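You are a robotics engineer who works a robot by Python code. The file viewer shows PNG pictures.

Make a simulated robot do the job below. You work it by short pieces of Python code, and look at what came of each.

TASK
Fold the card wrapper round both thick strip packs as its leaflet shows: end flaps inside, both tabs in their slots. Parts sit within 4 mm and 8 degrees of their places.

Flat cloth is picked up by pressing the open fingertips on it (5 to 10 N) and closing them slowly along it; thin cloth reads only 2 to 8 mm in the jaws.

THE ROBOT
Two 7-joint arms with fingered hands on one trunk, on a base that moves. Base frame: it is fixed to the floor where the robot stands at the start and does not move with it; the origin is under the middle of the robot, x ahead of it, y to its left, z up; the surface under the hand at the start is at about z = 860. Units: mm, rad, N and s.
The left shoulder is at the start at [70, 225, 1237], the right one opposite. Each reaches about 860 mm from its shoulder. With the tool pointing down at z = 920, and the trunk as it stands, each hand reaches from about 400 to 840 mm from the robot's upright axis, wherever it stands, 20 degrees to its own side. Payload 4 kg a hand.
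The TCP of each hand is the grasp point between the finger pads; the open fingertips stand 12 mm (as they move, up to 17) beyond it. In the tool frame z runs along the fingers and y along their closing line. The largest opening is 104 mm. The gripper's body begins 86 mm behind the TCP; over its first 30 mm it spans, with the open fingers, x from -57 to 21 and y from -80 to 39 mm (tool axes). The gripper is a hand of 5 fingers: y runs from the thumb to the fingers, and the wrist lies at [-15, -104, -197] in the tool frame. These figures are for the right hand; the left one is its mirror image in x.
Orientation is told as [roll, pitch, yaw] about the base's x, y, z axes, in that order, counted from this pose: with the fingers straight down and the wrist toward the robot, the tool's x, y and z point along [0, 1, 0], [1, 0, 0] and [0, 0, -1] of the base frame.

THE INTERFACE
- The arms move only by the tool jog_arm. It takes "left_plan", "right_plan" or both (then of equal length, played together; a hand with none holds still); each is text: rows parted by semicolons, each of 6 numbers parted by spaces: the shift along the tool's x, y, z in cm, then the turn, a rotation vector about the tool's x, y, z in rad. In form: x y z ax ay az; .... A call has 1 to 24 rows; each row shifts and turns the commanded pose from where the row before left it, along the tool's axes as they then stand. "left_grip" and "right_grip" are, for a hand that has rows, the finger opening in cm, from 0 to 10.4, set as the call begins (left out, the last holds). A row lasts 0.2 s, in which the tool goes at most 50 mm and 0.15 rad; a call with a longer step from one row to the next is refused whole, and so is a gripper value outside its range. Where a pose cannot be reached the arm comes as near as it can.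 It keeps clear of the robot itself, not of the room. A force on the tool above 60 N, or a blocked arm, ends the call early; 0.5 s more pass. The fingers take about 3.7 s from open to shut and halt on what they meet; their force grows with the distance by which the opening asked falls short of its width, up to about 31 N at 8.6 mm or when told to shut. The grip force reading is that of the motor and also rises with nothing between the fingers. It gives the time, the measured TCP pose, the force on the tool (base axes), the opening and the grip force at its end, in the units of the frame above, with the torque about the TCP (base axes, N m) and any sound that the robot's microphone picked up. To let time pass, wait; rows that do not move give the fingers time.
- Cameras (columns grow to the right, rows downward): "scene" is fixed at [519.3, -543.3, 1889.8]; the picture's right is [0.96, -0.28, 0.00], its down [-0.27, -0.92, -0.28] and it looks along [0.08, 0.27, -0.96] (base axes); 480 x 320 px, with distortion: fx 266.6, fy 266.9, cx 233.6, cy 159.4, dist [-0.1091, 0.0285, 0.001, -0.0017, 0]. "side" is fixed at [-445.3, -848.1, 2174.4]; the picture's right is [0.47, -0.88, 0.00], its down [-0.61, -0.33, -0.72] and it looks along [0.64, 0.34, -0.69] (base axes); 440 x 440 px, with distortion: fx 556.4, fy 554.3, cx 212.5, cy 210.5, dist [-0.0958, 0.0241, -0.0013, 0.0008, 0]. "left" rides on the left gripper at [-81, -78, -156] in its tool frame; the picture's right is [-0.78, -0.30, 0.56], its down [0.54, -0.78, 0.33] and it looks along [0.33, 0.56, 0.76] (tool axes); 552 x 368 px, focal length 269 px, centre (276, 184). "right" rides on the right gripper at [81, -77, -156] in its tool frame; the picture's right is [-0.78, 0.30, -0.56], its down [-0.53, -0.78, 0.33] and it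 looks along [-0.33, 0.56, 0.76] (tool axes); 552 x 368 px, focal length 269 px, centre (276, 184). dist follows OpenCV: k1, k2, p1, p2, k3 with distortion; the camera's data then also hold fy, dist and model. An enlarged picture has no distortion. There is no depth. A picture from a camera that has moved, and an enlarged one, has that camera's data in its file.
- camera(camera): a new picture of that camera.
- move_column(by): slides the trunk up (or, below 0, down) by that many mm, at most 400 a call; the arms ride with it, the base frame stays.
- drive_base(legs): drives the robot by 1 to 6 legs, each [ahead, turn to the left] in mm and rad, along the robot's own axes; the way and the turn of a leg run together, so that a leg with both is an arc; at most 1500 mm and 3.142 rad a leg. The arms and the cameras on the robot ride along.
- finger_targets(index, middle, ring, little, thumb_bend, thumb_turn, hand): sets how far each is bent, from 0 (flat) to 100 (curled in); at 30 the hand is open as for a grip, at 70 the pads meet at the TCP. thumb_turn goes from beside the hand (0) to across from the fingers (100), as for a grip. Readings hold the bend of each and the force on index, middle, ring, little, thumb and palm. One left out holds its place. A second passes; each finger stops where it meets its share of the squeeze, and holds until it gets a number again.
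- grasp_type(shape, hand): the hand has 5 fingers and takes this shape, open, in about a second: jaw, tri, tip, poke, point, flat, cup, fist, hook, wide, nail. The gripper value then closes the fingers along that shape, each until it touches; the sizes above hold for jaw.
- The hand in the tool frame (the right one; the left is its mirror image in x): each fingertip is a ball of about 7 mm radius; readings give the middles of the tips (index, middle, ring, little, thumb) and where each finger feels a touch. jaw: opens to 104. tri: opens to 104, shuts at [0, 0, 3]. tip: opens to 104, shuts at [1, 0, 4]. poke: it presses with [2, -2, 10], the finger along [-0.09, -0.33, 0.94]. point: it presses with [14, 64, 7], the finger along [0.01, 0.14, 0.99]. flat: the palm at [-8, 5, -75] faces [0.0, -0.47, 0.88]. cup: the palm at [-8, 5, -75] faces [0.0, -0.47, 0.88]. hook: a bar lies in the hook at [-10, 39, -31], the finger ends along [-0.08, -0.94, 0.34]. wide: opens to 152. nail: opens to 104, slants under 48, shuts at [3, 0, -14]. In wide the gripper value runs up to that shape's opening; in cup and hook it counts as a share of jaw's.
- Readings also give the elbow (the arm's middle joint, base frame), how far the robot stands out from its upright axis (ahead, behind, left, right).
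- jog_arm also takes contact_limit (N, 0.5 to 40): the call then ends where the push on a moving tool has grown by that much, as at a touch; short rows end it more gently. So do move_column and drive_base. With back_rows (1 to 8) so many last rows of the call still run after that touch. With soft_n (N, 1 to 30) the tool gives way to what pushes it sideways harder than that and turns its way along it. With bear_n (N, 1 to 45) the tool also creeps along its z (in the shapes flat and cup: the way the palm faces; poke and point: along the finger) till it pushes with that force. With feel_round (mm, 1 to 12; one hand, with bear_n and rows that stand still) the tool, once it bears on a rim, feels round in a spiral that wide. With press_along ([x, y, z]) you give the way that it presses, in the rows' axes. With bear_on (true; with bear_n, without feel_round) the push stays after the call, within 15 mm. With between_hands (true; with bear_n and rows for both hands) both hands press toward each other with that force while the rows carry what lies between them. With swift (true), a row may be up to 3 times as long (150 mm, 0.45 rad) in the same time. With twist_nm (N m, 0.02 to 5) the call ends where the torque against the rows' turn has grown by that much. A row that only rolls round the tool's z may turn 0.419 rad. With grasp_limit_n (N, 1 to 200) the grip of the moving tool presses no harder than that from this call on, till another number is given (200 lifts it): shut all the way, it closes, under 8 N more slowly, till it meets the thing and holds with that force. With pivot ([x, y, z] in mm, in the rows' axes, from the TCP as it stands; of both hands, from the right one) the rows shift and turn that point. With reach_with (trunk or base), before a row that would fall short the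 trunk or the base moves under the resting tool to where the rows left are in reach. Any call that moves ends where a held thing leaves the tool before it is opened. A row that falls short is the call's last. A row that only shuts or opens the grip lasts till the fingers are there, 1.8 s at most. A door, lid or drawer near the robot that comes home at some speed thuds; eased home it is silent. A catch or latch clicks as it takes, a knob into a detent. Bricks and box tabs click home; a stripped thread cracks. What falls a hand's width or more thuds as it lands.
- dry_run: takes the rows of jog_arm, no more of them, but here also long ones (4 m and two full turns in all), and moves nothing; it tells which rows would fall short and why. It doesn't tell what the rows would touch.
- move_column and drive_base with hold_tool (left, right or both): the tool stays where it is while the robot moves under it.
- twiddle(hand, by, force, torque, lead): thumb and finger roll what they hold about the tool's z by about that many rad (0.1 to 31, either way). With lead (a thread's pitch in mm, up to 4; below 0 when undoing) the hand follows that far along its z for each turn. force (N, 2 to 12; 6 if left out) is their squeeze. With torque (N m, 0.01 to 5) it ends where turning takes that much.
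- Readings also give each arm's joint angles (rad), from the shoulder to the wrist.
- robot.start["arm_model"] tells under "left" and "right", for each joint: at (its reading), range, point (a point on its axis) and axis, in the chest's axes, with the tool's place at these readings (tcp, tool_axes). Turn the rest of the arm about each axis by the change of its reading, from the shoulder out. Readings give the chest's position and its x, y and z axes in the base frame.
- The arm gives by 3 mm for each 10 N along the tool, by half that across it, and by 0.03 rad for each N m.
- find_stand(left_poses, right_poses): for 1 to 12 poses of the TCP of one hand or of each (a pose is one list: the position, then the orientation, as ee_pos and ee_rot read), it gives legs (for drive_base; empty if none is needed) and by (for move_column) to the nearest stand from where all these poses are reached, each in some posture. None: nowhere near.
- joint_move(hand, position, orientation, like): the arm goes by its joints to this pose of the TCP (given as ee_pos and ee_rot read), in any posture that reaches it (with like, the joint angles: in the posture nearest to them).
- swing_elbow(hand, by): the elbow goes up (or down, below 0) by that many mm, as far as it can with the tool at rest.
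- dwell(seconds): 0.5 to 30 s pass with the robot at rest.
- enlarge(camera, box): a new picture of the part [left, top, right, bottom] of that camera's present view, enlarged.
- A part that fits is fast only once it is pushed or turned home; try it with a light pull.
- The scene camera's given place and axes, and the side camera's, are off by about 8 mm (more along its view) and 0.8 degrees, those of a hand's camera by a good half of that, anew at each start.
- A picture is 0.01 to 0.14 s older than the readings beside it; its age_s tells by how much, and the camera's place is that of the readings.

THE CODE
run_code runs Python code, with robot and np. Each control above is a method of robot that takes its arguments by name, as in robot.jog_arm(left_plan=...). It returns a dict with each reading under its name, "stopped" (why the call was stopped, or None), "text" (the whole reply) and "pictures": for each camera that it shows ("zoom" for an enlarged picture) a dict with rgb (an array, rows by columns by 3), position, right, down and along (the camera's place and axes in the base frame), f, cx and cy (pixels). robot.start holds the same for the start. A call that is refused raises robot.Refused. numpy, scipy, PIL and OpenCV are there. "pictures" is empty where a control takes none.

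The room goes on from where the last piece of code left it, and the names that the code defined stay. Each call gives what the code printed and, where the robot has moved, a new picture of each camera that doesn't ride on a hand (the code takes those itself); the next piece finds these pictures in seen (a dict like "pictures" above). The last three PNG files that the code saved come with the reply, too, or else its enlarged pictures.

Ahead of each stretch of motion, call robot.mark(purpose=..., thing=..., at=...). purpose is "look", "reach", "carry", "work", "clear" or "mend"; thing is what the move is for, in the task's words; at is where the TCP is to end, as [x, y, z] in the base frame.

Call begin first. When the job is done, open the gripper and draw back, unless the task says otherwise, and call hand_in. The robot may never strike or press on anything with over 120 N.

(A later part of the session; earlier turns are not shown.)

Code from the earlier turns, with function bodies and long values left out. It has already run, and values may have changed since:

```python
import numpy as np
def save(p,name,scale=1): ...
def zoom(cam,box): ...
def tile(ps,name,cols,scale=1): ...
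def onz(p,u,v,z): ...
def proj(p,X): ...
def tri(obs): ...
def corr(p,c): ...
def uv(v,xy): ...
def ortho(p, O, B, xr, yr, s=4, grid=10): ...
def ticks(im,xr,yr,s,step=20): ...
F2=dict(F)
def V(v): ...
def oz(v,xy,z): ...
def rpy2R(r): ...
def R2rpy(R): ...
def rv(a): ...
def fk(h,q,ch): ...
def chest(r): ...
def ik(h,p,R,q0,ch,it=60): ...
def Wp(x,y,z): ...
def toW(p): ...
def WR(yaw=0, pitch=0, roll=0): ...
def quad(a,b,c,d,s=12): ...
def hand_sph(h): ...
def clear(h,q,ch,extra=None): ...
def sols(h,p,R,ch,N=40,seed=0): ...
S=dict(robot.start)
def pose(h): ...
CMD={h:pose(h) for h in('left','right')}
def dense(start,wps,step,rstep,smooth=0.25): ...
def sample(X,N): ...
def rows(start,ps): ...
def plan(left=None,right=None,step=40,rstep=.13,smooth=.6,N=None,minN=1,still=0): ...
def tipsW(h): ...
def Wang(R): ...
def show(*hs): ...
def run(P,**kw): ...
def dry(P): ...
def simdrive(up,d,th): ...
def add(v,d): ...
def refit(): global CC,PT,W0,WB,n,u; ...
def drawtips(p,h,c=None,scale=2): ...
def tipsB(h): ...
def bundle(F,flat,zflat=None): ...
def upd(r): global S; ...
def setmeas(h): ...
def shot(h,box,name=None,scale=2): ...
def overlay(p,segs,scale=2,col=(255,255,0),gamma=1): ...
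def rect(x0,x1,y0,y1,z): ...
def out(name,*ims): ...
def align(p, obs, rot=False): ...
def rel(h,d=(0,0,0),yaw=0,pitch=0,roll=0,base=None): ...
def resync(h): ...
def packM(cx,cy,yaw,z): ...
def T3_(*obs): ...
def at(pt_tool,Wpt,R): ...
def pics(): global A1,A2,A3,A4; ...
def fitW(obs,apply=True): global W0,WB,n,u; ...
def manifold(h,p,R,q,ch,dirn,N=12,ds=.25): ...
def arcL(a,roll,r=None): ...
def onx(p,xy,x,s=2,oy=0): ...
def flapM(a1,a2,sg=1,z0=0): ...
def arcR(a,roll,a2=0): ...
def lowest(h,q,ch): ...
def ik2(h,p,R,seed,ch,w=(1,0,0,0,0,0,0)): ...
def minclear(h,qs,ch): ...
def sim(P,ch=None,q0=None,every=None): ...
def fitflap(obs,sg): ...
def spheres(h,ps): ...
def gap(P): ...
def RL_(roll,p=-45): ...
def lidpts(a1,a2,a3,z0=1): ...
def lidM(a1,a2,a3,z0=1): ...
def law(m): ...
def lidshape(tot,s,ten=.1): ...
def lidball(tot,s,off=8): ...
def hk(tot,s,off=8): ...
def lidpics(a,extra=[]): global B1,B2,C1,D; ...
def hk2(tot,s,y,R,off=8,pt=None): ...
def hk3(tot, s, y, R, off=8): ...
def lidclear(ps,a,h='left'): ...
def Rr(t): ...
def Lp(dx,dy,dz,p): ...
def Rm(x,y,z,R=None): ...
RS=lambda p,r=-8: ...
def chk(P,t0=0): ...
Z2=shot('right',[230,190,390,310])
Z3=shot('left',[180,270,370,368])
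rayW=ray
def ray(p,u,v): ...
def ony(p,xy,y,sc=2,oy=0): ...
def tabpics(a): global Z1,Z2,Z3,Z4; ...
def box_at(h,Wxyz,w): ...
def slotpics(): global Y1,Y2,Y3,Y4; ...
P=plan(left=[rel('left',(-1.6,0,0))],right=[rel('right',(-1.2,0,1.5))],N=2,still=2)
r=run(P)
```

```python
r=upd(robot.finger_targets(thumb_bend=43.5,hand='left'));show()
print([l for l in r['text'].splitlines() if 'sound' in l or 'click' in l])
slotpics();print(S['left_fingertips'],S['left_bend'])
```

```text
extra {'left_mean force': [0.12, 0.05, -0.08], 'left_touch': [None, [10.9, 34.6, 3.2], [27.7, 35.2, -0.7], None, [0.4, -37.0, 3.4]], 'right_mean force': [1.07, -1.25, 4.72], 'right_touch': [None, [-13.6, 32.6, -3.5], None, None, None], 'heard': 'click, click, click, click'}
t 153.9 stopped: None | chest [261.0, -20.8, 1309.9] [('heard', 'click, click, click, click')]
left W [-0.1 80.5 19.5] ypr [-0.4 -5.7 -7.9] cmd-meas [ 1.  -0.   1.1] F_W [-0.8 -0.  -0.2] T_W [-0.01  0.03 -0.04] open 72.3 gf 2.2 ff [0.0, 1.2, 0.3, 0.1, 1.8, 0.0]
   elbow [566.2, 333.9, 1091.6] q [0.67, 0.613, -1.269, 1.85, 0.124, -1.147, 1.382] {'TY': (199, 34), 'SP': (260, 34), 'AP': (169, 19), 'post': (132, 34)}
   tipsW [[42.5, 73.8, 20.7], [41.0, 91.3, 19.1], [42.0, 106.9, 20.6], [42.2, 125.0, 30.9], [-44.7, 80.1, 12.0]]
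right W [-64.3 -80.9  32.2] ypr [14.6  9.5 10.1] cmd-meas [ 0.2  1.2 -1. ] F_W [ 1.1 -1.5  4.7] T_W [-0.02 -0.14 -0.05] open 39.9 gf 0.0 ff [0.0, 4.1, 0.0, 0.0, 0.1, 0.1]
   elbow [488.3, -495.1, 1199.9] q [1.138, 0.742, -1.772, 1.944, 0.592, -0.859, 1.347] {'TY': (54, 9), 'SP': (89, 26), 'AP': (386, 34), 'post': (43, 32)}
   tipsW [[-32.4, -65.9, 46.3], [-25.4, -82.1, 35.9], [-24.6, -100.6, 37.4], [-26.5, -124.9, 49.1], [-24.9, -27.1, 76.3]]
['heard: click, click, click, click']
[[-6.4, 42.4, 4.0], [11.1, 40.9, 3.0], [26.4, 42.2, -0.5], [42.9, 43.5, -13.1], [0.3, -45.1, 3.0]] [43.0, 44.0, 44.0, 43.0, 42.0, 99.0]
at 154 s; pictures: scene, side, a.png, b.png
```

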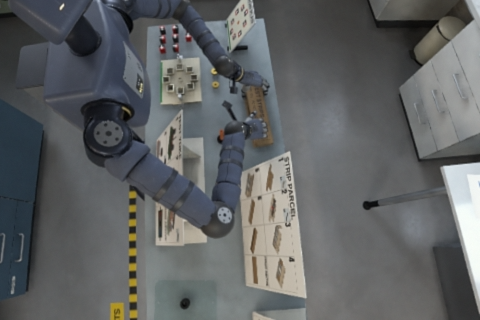

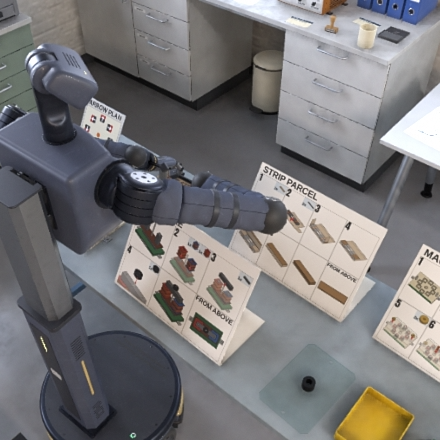

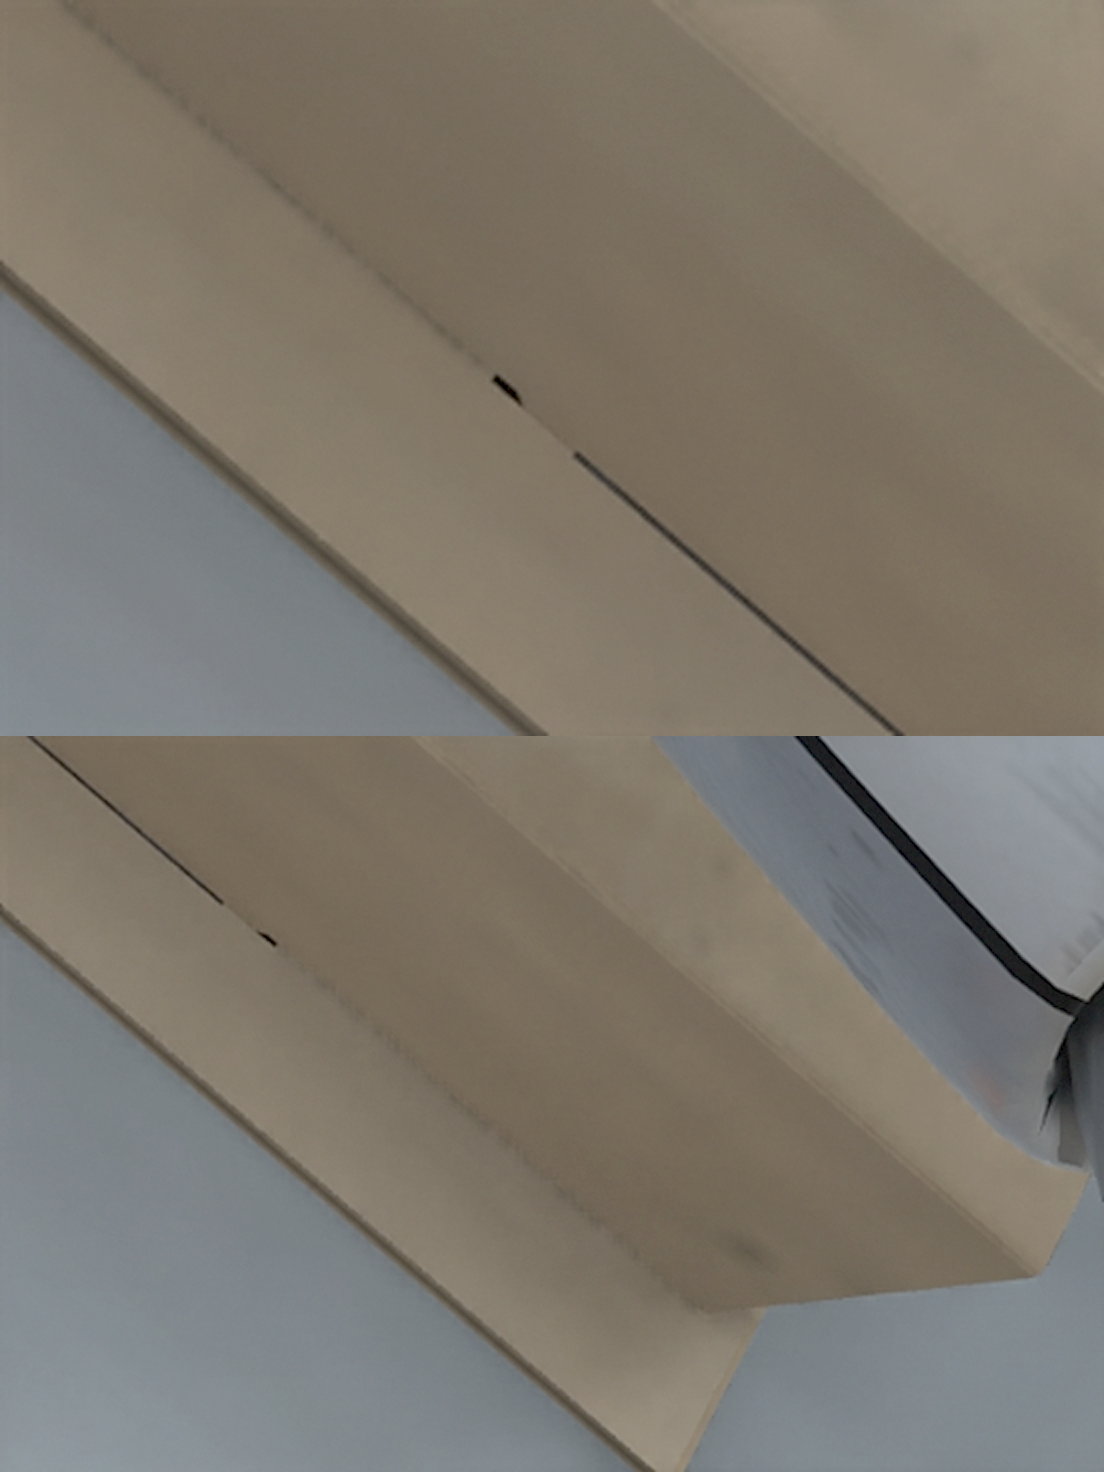

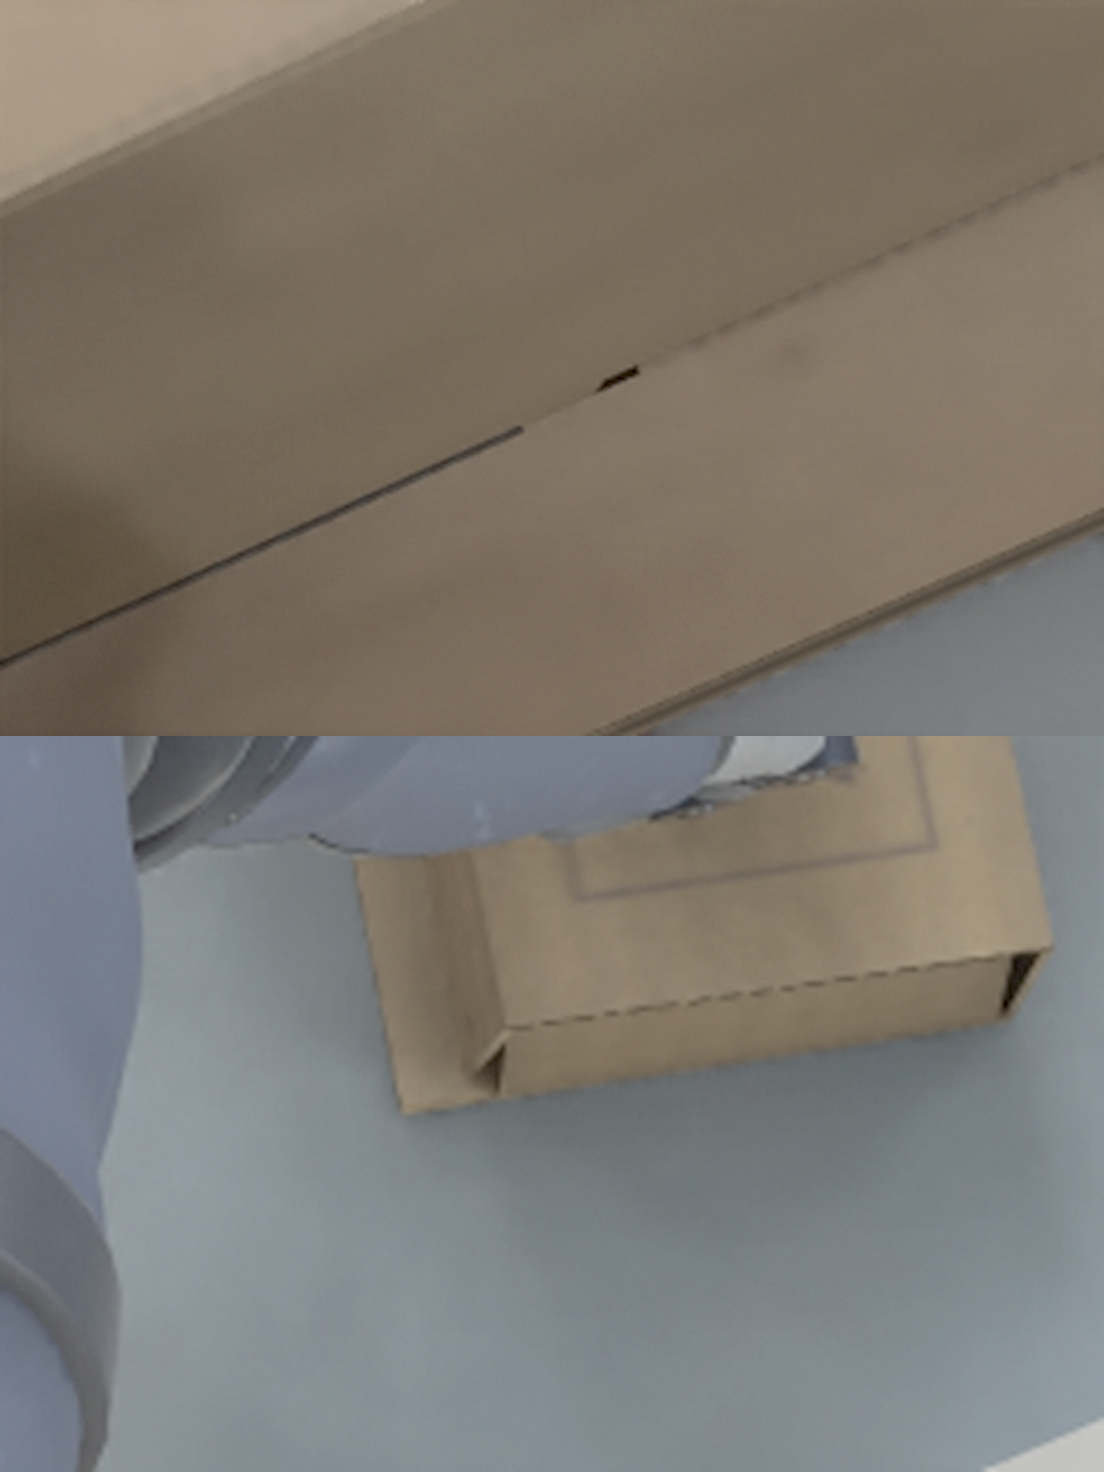

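```python
P=plan(left=[rel('left',(-4,0,0))],right=[rel('right',(-2.5,0,-5))],N=3,still=2)
robot.mark(purpose='work',thing='tabs into their slots',at=[float(x) for x in P['right'][-1][0]])
r=run(P);show()
slotpics();print(S['left_fingertips'],S['left_bend'])
```

```text
extra {'left_mean force': [4.63, -1.64, -0.8], 'left_touch': [None, [10.7, 34.6, 3.1], None, None, [-1.2, -38.1, 4.2]], 'right_mean force': [1.99, -0.71, 9.59], 'right_touch': [None, [-14.3, 33.7, -2.5], None, None, None], 'stopped in row 5 (left hand)': 'the held thing left the tool; the commanded pose is now the measured one'}
STOP stopped in row 5 (left hand): the held thing left the tool; the commanded pose is now the measured one
t 156.0 stopped: stopped in row 5 (left hand): the held thing left the tool; the commanded pose is now the measured one | chest [259.4, -20.7, 1309.0] []
left W [-3.4 81.7 19. ] ypr [-0.5 -5.9 -7.9] cmd-meas [0. 0. 0.] F_W [-2.5  0.7  0.4] T_W [ 0.03 -0.07 -0.04] open 71.7 gf 2.6 ff [0.1, 1.5, 0.0, 0.1, 3.9, 0.1]
   elbow [570.0, 335.0, 1092.4] q [0.663, 0.618, -1.269, 1.857, 0.119, -1.147, 1.384] {'TY': (197, 34), 'SP': (262, 34), 'AP': (168, 27), 'post': (130, 34)}
   tipsW [[40.0, 75.2, 20.0], [38.2, 92.1, 17.5], [39.4, 110.8, 21.2], [38.9, 126.2, 30.5], [-47.1, 79.7, 12.6]]
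right W [-63.8 -81.4  31.4] ypr [14.7  8.3 10. ] cmd-meas [0. 0. 0.] F_W [ 0.1 -1.8  3.8] T_W [-0.   -0.12 -0.05] open 39.9 gf 0.0 ff [0.1, 3.7, 0.0, 0.0, 0.0, 0.0]
   elbow [487.4, -497.2, 1196.4] q [1.122, 0.745, -1.763, 1.953, 0.553, -0.866, 1.363] {'TY': (50, 9), 'SP': (90, 26), 'AP': (387, 34), 'post': (40, 32)}
   tipsW [[-32.2, -66.4, 46.2], [-25.2, -82.9, 34.3], [-24.3, -101.1, 37.4], [-26.5, -125.4, 49.1], [-25.2, -27.6, 76.2]]
[[-6.2, 43.2, 4.4], [10.9, 41.3, 4.4], [28.9, 43.0, -1.7], [42.9, 43.5, -13.1], [-1.5, -44.1, 2.1]] [42.0, 43.0, 43.0, 43.0, 46.0, 99.0]
at 156 s; pictures: scene, side, a.png, b.png
```

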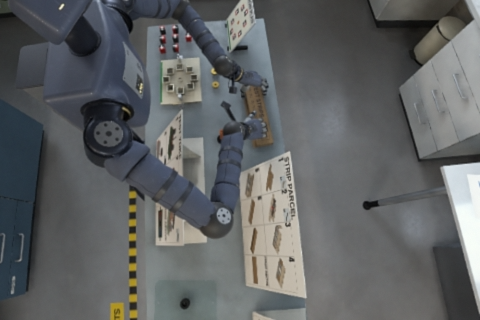

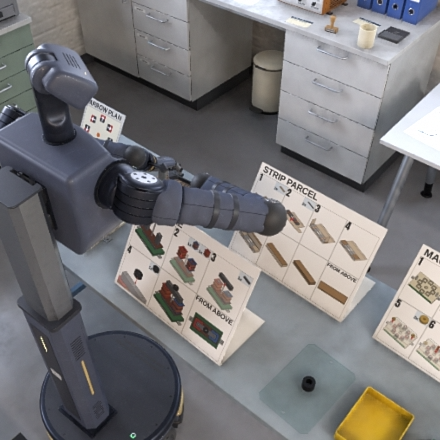

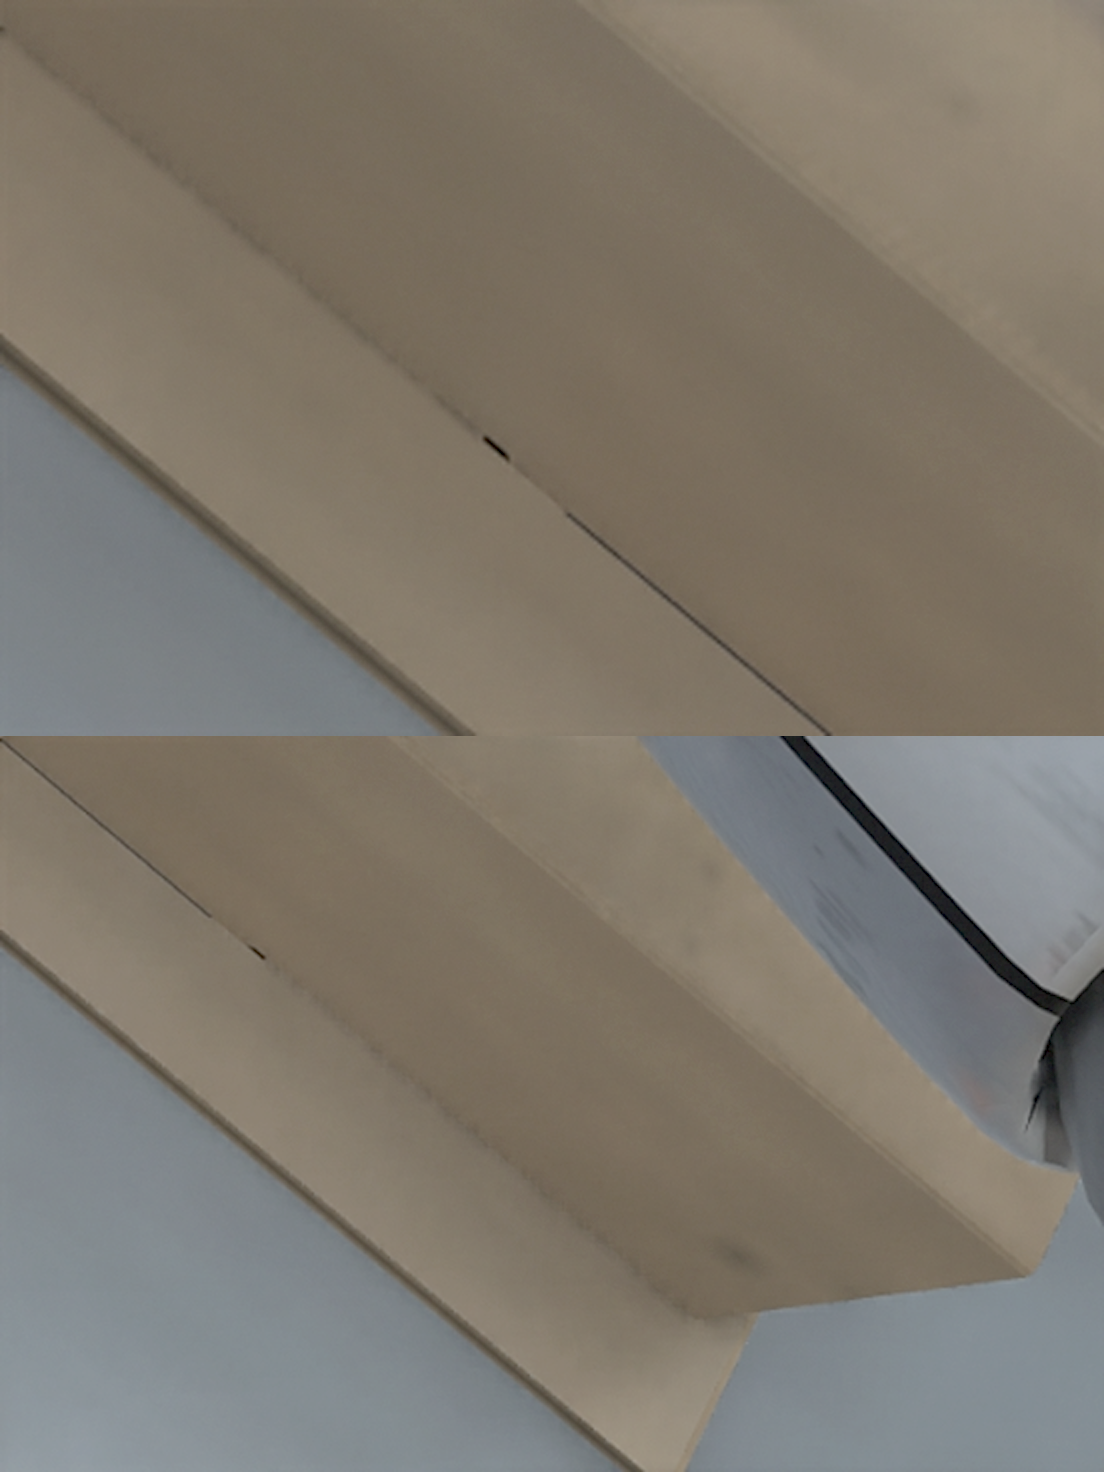

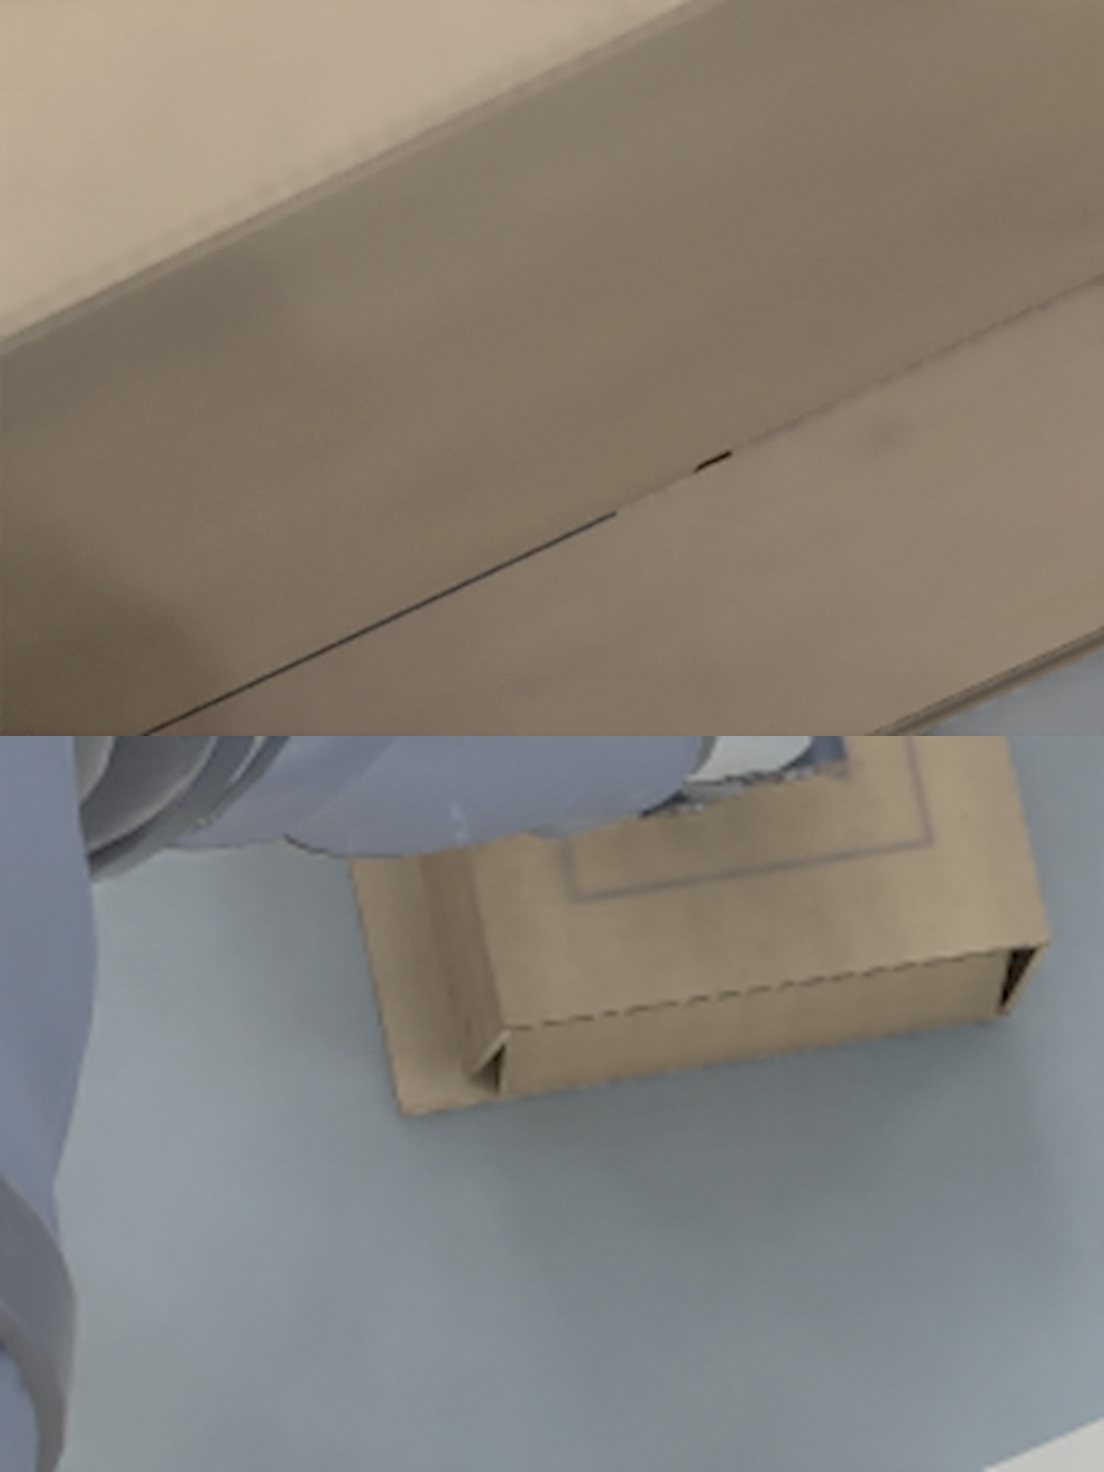

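```python
print('root',ony(Y2,(750,1314),-147.2,2,736),'c3',ony(Y2,(1029,1277),-147.2,2,736),'wall corner',ony(Y2,(697,1320),-143.8,2,736))
P=plan(left=[rel('left',(-.8,0,0)),rel('left',(-.8,0,2),pitch=1.)],right=[rel('right',(0,0,14))],N=4,still=2)
robot.mark(purpose='work',thing='light pull on the lid to try the tabs',at=[float(x) for x in P['left'][-1][0]])
r=run(P);show()
slotpics();print(S['left_fingertips'],S['left_bend'])
```

```text
root [ -36.8 -147.2    3.8] c3 [ -36.8 -147.2   28.5] wall corner [ -40.  -143.8    5.5]
extra {'left_mean force': [0.18, -0.22, -1.01], 'left_touch': [None, [11.2, 35.2, 2.2], [29.0, 36.4, -2.1], None, [-0.2, -37.5, 4.8]], 'right_mean force': [-0.25, 0.13, 0.1]}
t 157.7 stopped: None | chest [259.2, -21.1, 1310.2] []
left W [-1.6 81.4 21.6] ypr [-0.4 -4.8 -7.9] cmd-meas [-2.6  0.2 -0.6] F_W [-0.1  0.9 -0.4] T_W [-0.01  0.05 -0.05] open 72.6 gf 1.4 ff [0.0, 0.3, 0.4, 0.1, 1.3, 0.0]
   elbow [571.8, 333.9, 1095.2] q [0.674, 0.618, -1.264, 1.861, 0.152, -1.162, 1.368] {'TY': (197, 34), 'SP': (262, 34), 'AP': (169, 27), 'post': (135, 34)}
   tipsW [[41.1, 74.7, 22.2], [41.1, 92.0, 20.3], [40.8, 110.3, 21.5], [40.9, 126.0, 32.3], [-46.3, 80.4, 13.9]]
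right W [-63.4 -80.9  43.3] ypr [14.8  8.7  9.9] cmd-meas [-0.4 -0.5  2.1] F_W [ 0.7 -0.1 -0.3] T_W [ 0.02 -0.02  0.  ] open 39.9 gf 0.1 ff [0.1, 0.1, 0.0, 0.0, 0.0, 0.0]
   elbow [484.9, -498.7, 1202.3] q [1.147, 0.752, -1.756, 1.974, 0.597, -0.881, 1.346] {'TY': (56, 9), 'SP': (93, 26), 'AP': (389, 33), 'post': (40, 32)}
   tipsW [[-31.7, -65.8, 57.9], [-23.8, -81.5, 47.4], [-23.8, -100.5, 49.1], [-25.8, -124.7, 60.8], [-24.7, -27.0, 87.8]]
[[-6.5, 42.6, 3.9], [10.9, 42.5, 3.4], [28.9, 42.4, -0.3], [42.9, 43.5, -13.1], [-0.3, -45.1, 4.0]] [42.0, 43.0, 44.0, 43.0, 37.0, 99.0]
at 158 s; pictures: scene, side, a.png, b.png
```

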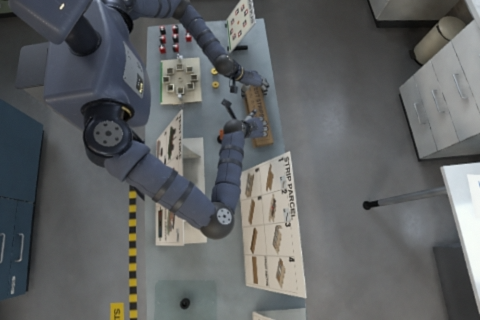

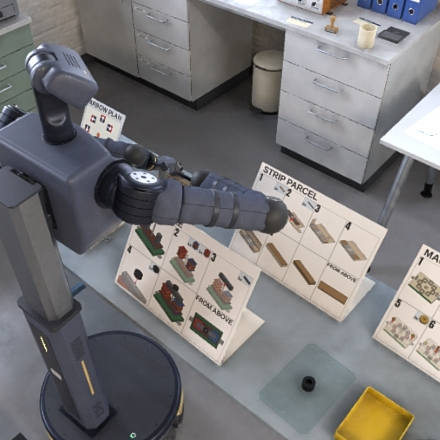

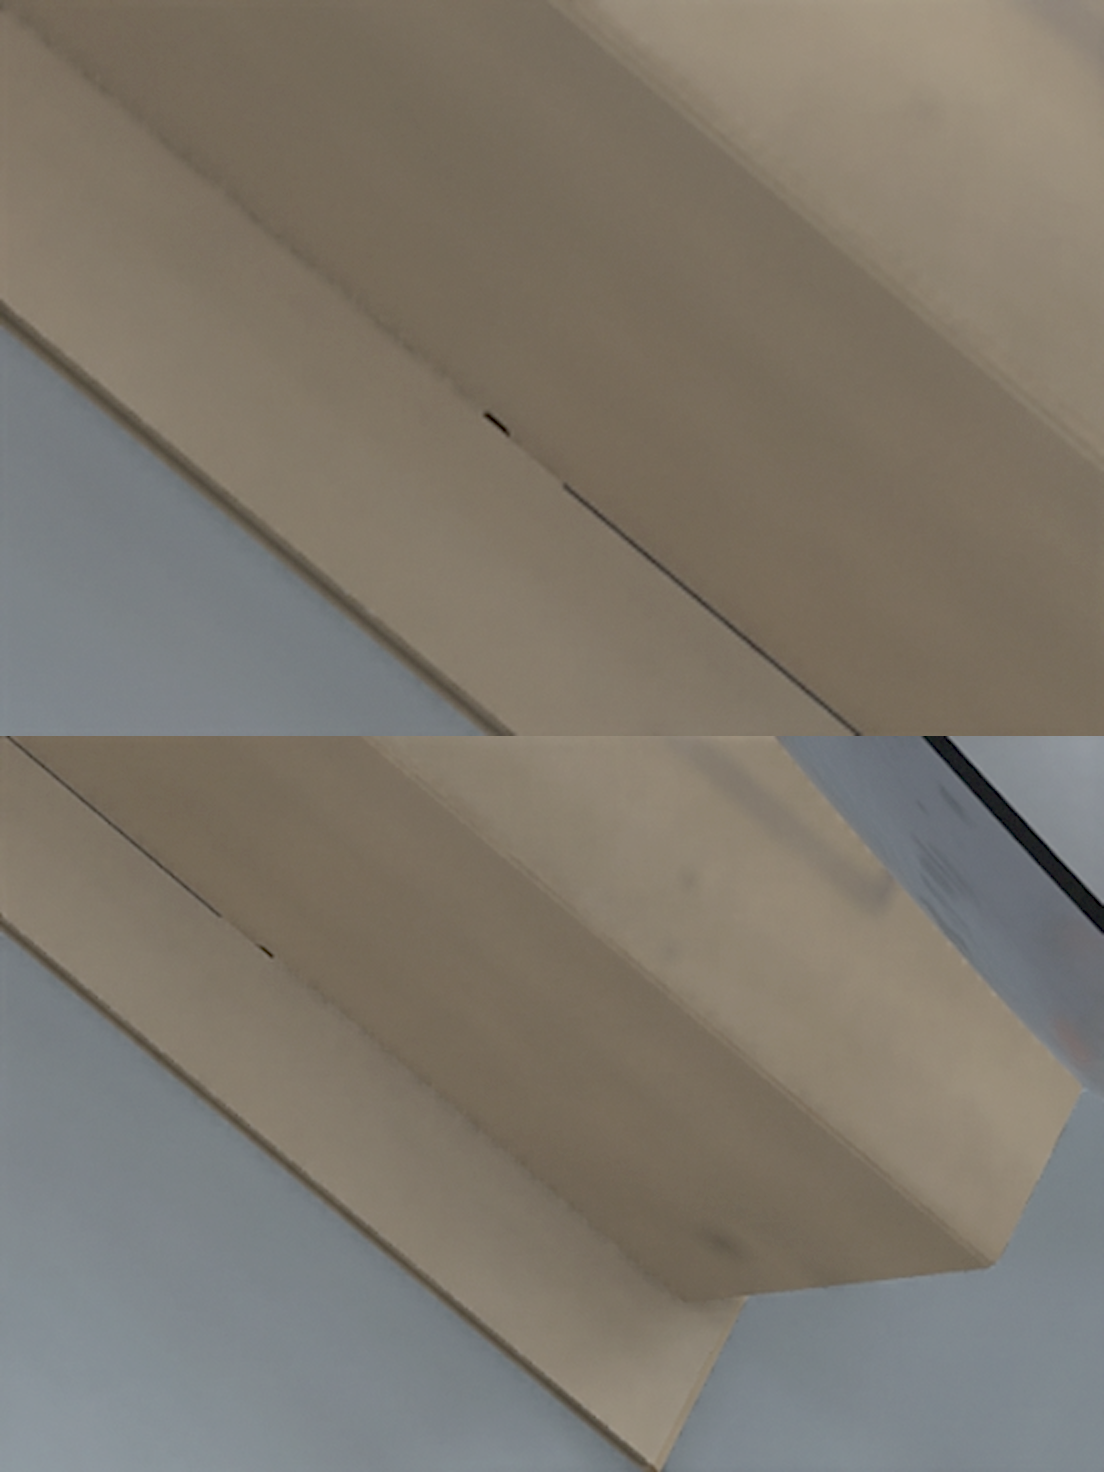

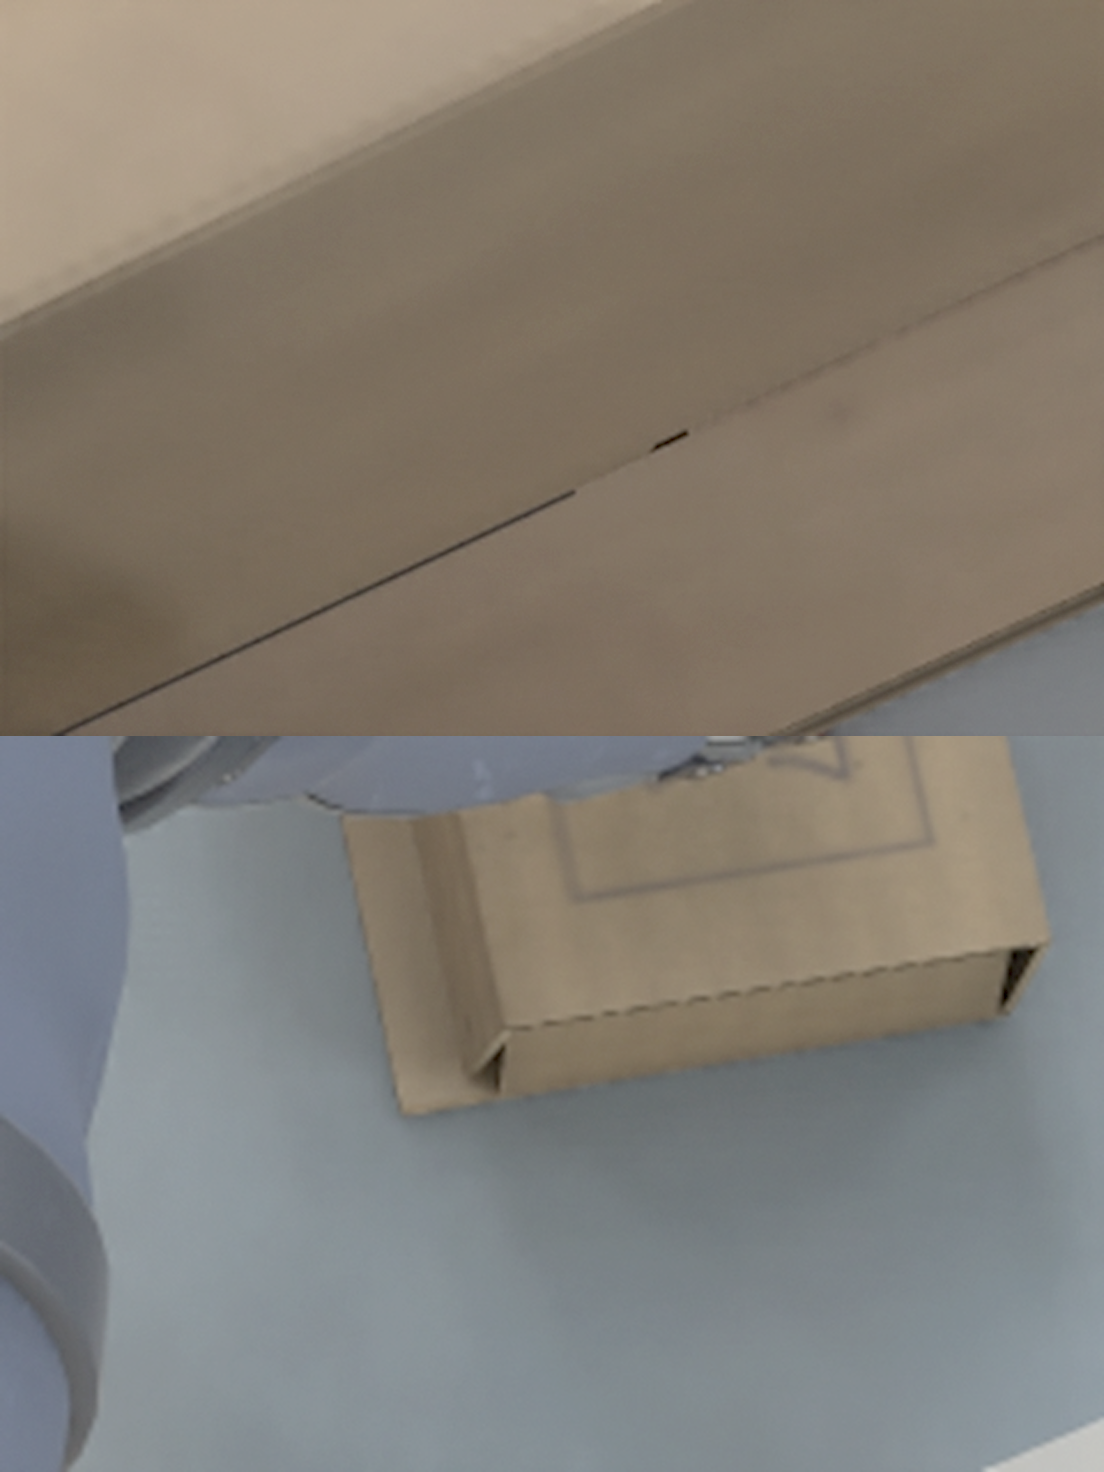

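```python
def oz(p,xy,z,sc=2,oy=0):
    o,d=rayW(p,xy,sc,oy);return o+d*(z-o[2])/d[2]
for Y,b,t,z0 in[(Y3,(688,431),[(0,326),(695,0)],.6),(Y1,(487,411),[(550,0),(1104,475)],4)]:
    B=oz(Y,b,z0);T=[oz(Y,x,z0+24.4) for x in t];xt=T[0][0]+(T[1][0]-T[0][0])*(B[1]-T[0][1])/(T[1][1]-T[0][1])
    print(B.round(1),round(xt,1),'lean',np.degrees(np.arctan((xt-B[0])/24.4)).round(1))
# back wall and right end wall from the scene camera
pts={'lip':((402,1114),-.8),'root':((498,1095),-.8),'c1':((1006,1015),-.8),'c2':((1046,942),25.2),'c3':((503,1031),25),'endtop_f':((507,1036),22.5),'endtop_b':((1010,950),22.5)}
for k,(xy,z) in pts.items(): print(k,oz(Y4,xy,z,2.3,736).round(1))
E1=shot('scene',[253,141,267,150]);E2=shot('side',[150,140,240,230]);E3=shot('left',None)
out('a.png',overlay(E1,[],2.3,gamma=.7),overlay(E2,[],2,gamma=.8));out('b.png',overlay(E3,[],2,gamma=.7))
```

```text
[-39.8  49.3   0.6] -36.9 lean 6.8
[-40.4 -51.    4. ] -38.0 lean 5.7
lip [ -45.2 -146.6   -0.8]
root [ -32.3 -145.9   -0.8]
c1 [  35.8 -145.2   -0.8]
c2 [  37.2 -144.5   25.2]
c3 [ -33.9 -145.7   25. ]
endtop_f [ -33.2 -145.7   22.5]
endtop_b [  33.  -144.    22.5]
at 158 s; pictures: a.png, b.png
```

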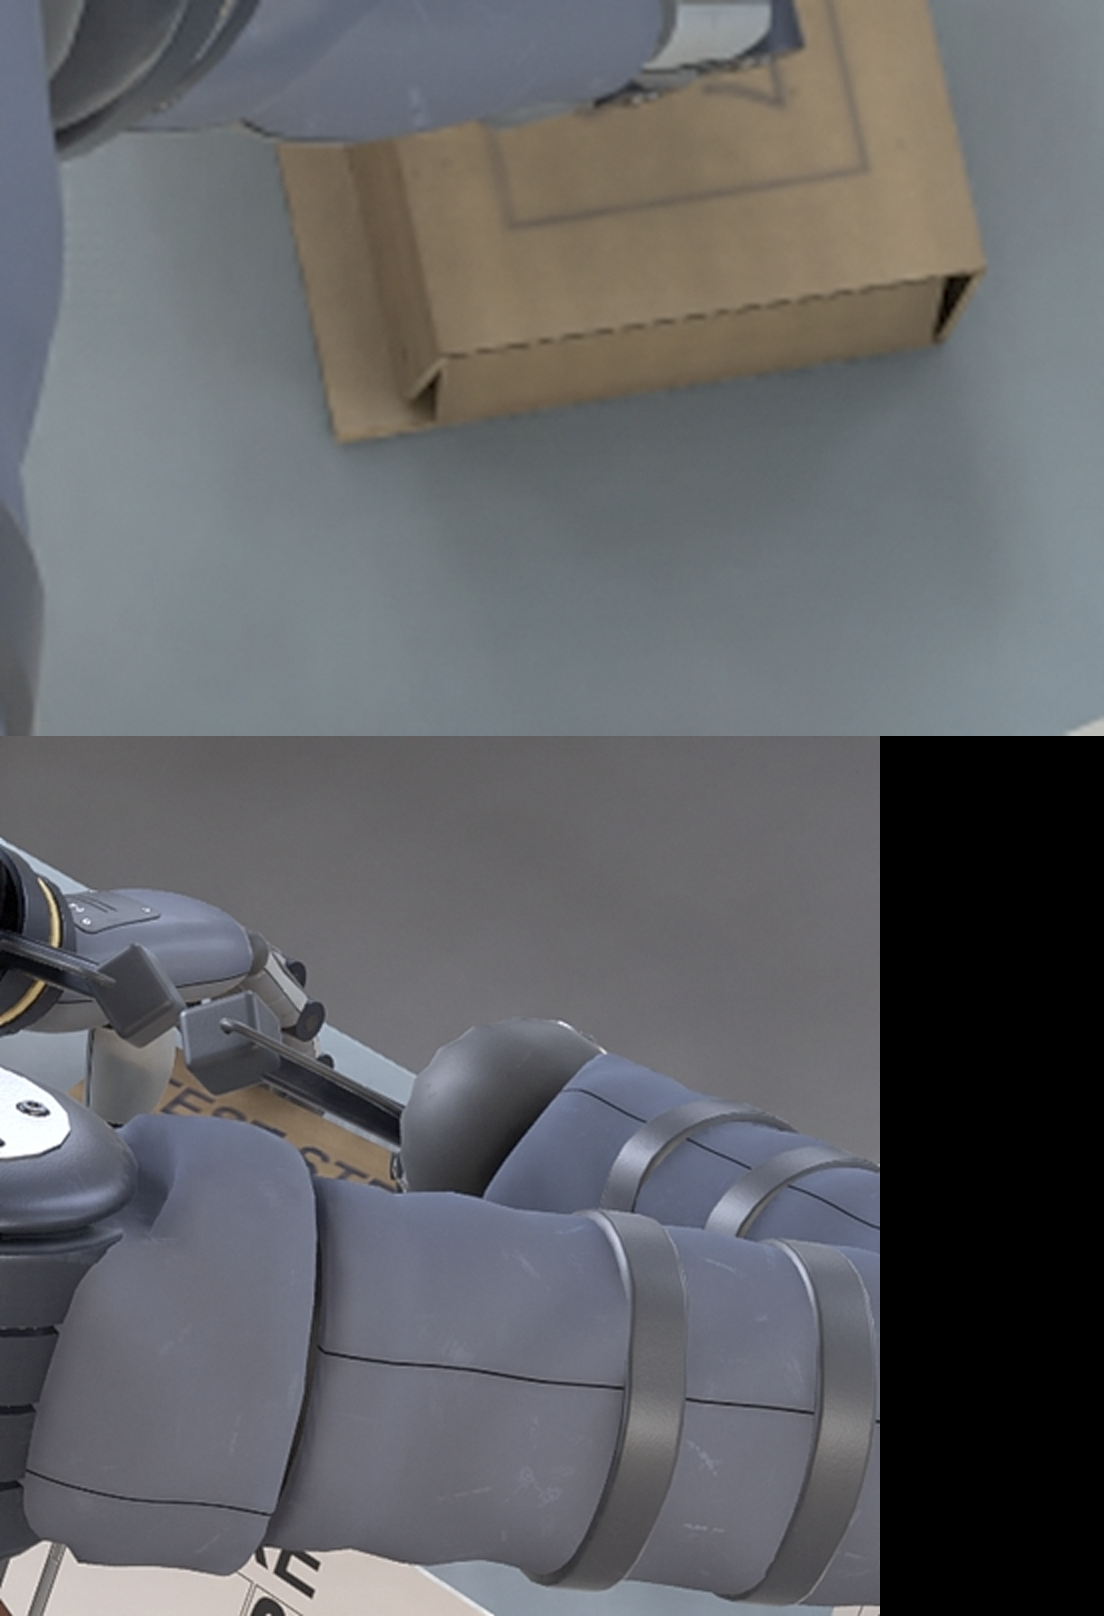

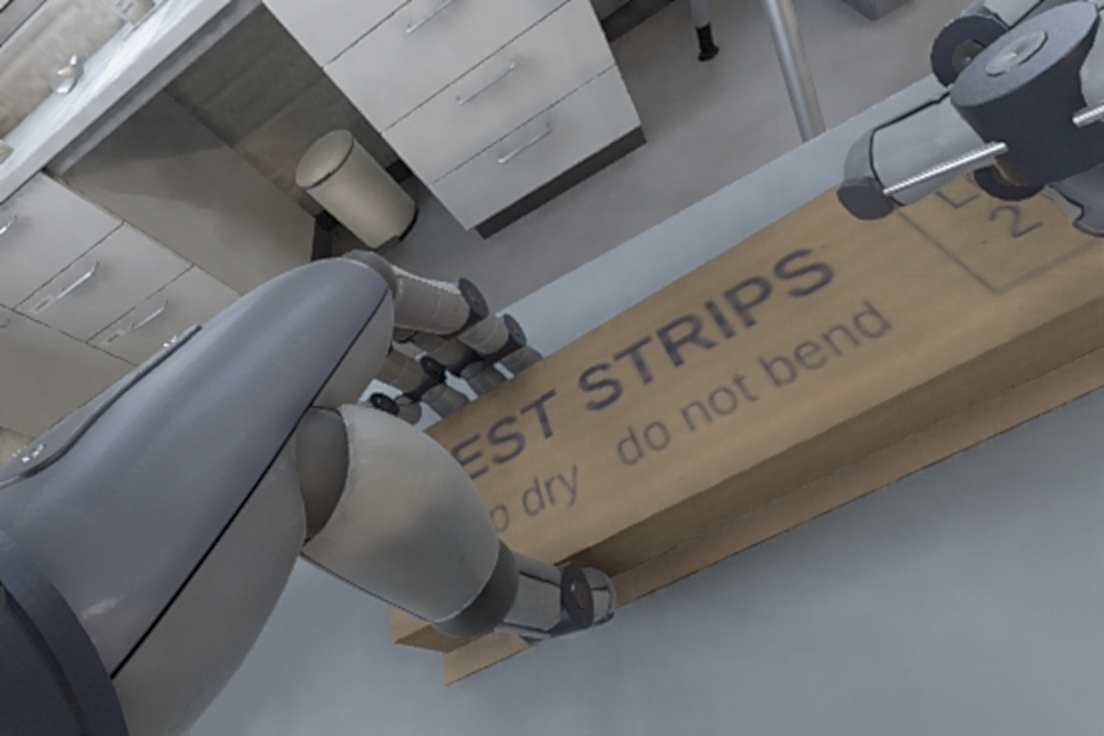

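```python
P=plan(left=[rel('left',(0,0,35)),rel('left',(-25,45,105))],right=[rel('right',(0,0,25)),rel('right',(-10,-10,85))],step=22)
P={h:[CMD[h]]+v for h,v in P.items()}
sim(P);gap(P)
robot.mark(purpose='clear',thing='closed parcel',at=[float(x) for x in P['left'][-1][0]])
r=run(P,left_grip=9.8);show()
F1=shot('right',box_at('right',(-15,0,10),330));F2=shot('left',box_at('left',(-15,20,10),300));F3=shot('scene',[215,65,305,155]);F4=shot('left',box_at('left',(-38,95,5),110));F5=shot('right',box_at('right',(-38,-90,5),100))
out('a.png',overlay(F1,[],2,gamma=.8),overlay(F2,[],2,gamma=.8));out('b.png',overlay(F4,[],2,gamma=.7),overlay(F5,[],2,gamma=.7));out('c.png',overlay(F3,[],2.3))
```

```text
left 7 rows err 0.0 qmin [ 0.67  0.62 -1.26  1.86  0.15 -1.33  1.32] qmax [ 0.77  0.82 -1.16  2.18  0.36 -1.15  1.37] elbow end [ 570.  388. 1145.] {'TY': (183, 34), 'SP': (262, 34), 'AP': (133, 29), 'post': (134, 34)}
right 7 rows err 0.0 qmin [ 1.15  0.76 -1.75  1.98  0.59 -1.01  1.31] qmax [ 1.31  0.85 -1.7   2.16  0.78 -0.88  1.35] elbow end [ 475. -522. 1248.] {'TY': (56, 9), 'SP': (92, 26), 'AP': (390, 30), 'post': (41, 32)}
hand gap (47, 1, (np.int64(10), np.int64(9)))
t 159.8 stopped: None | chest [259.2, -20.9, 1310.5] []
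left W [-28.4 127.2 126.6] ypr [-0.2 -4.9 -7.8] cmd-meas [-0.8 -0.5 -0.6] F_W [-0.1  0.2  0.4] T_W [0.   0.05 0.01] open 94.7 gf 0.0 ff [0.0, 0.0, 0.0, 0.0, 0.0, 0.0]
   elbow [573.5, 387.3, 1141.2] q [0.77, 0.822, -1.157, 2.187, 0.365, -1.339, 1.321] {'TY': (188, 34), 'SP': (334, 34), 'AP': (132, 29), 'post': (228, 32)}
   tipsW [[27.8, 121.2, 128.3], [28.3, 138.4, 126.1], [28.0, 155.0, 127.7], [25.2, 173.4, 143.9], [-85.4, 126.8, 119.2]]
right W [-72.6 -89.9 130.4] ypr [14.8  8.6  9.9] cmd-meas [-1.2 -1.4 -0. ] F_W [0.6 0.5 0.7] T_W [0.01 0.01 0.  ] open 39.9 gf 0.0 ff [0.0, 0.0, 0.0, 0.1, 0.0, 0.0]
   elbow [477.8, -521.3, 1245.4] q [1.312, 0.841, -1.703, 2.161, 0.785, -1.007, 1.311] {'TY': (88, 8), 'SP': (101, 27), 'AP': (400, 30), 'post': (86, 32)}
   tipsW [[-41.0, -74.9, 145.0], [-33.1, -90.5, 134.6], [-33.1, -109.6, 136.3], [-35.1, -133.8, 148.0], [-34.0, -36.0, 175.0]]
Traceback (most recent call last):
  File "code106", line 6, in <module>
    F1=shot('right',box_at('right',(-15,0,10),330));F2=shot('left',box_at('left',(-15,20,10),300));F3=shot('scene',[215,65,305,155]);F4=shot('left',box_at('left',(-38,95,5),110));F5=shot('right',box_at('right',(-38,-90,5),100))
                                                       ~~~~^^^^^^^^^^^^^^^^^^^^^^^^^^^^^^^^^^^^^^^
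  File "code20", line 5, in shot
    p=zoom(h,box) if box else robot.camera(camera=h)['pictures'][h]
      ~~~~^^^^^^^
  File "code2", line 2, in zoom
    r=robot.enlarge(camera=cam,box=box); return r['pictures']['zoom']
Refused: 571 is not a number from 0 to 552
at 160 s; pictures: scene, side, 413_zoom.png
```

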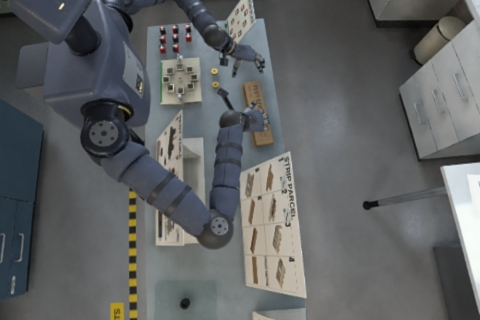

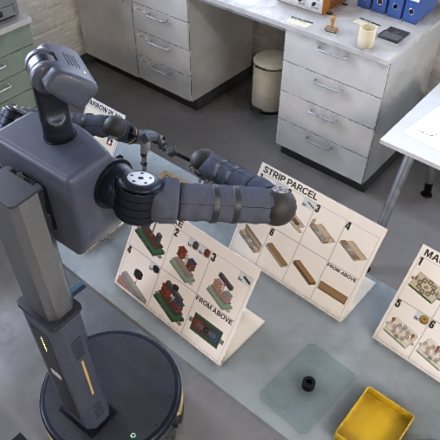

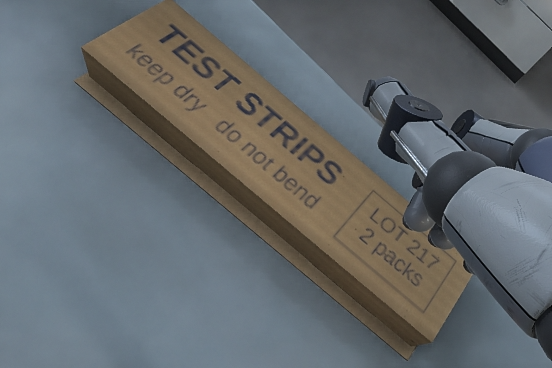

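```python
def bx(h,p,w):
    b=np.array(box_at(h,p,w));b[[0,2]]-=max(0,b[2]-552)+min(0,b[0]);b[[1,3]]-=max(0,b[3]-368)+min(0,b[1]);return [int(v) for v in b]
F4=shot('left',bx('left',(-38,98,5),110));F5=shot('right',bx('right',(-38,-95,5),96));F3=shot('scene',[215,65,305,155]);F6=shot('side',[225,160,390,325]);F7=shot('scene',[238,76,266,94])
out('a.png',overlay(F4,[],2,gamma=.7),overlay(F5,[],2,gamma=.7));out('b.png',overlay(F3,[],2.3),overlay(F7,[],2));out('c.png',overlay(F6,[],2.4))
```

```text
at 160 s; pictures: a.png, b.png, c.png
```

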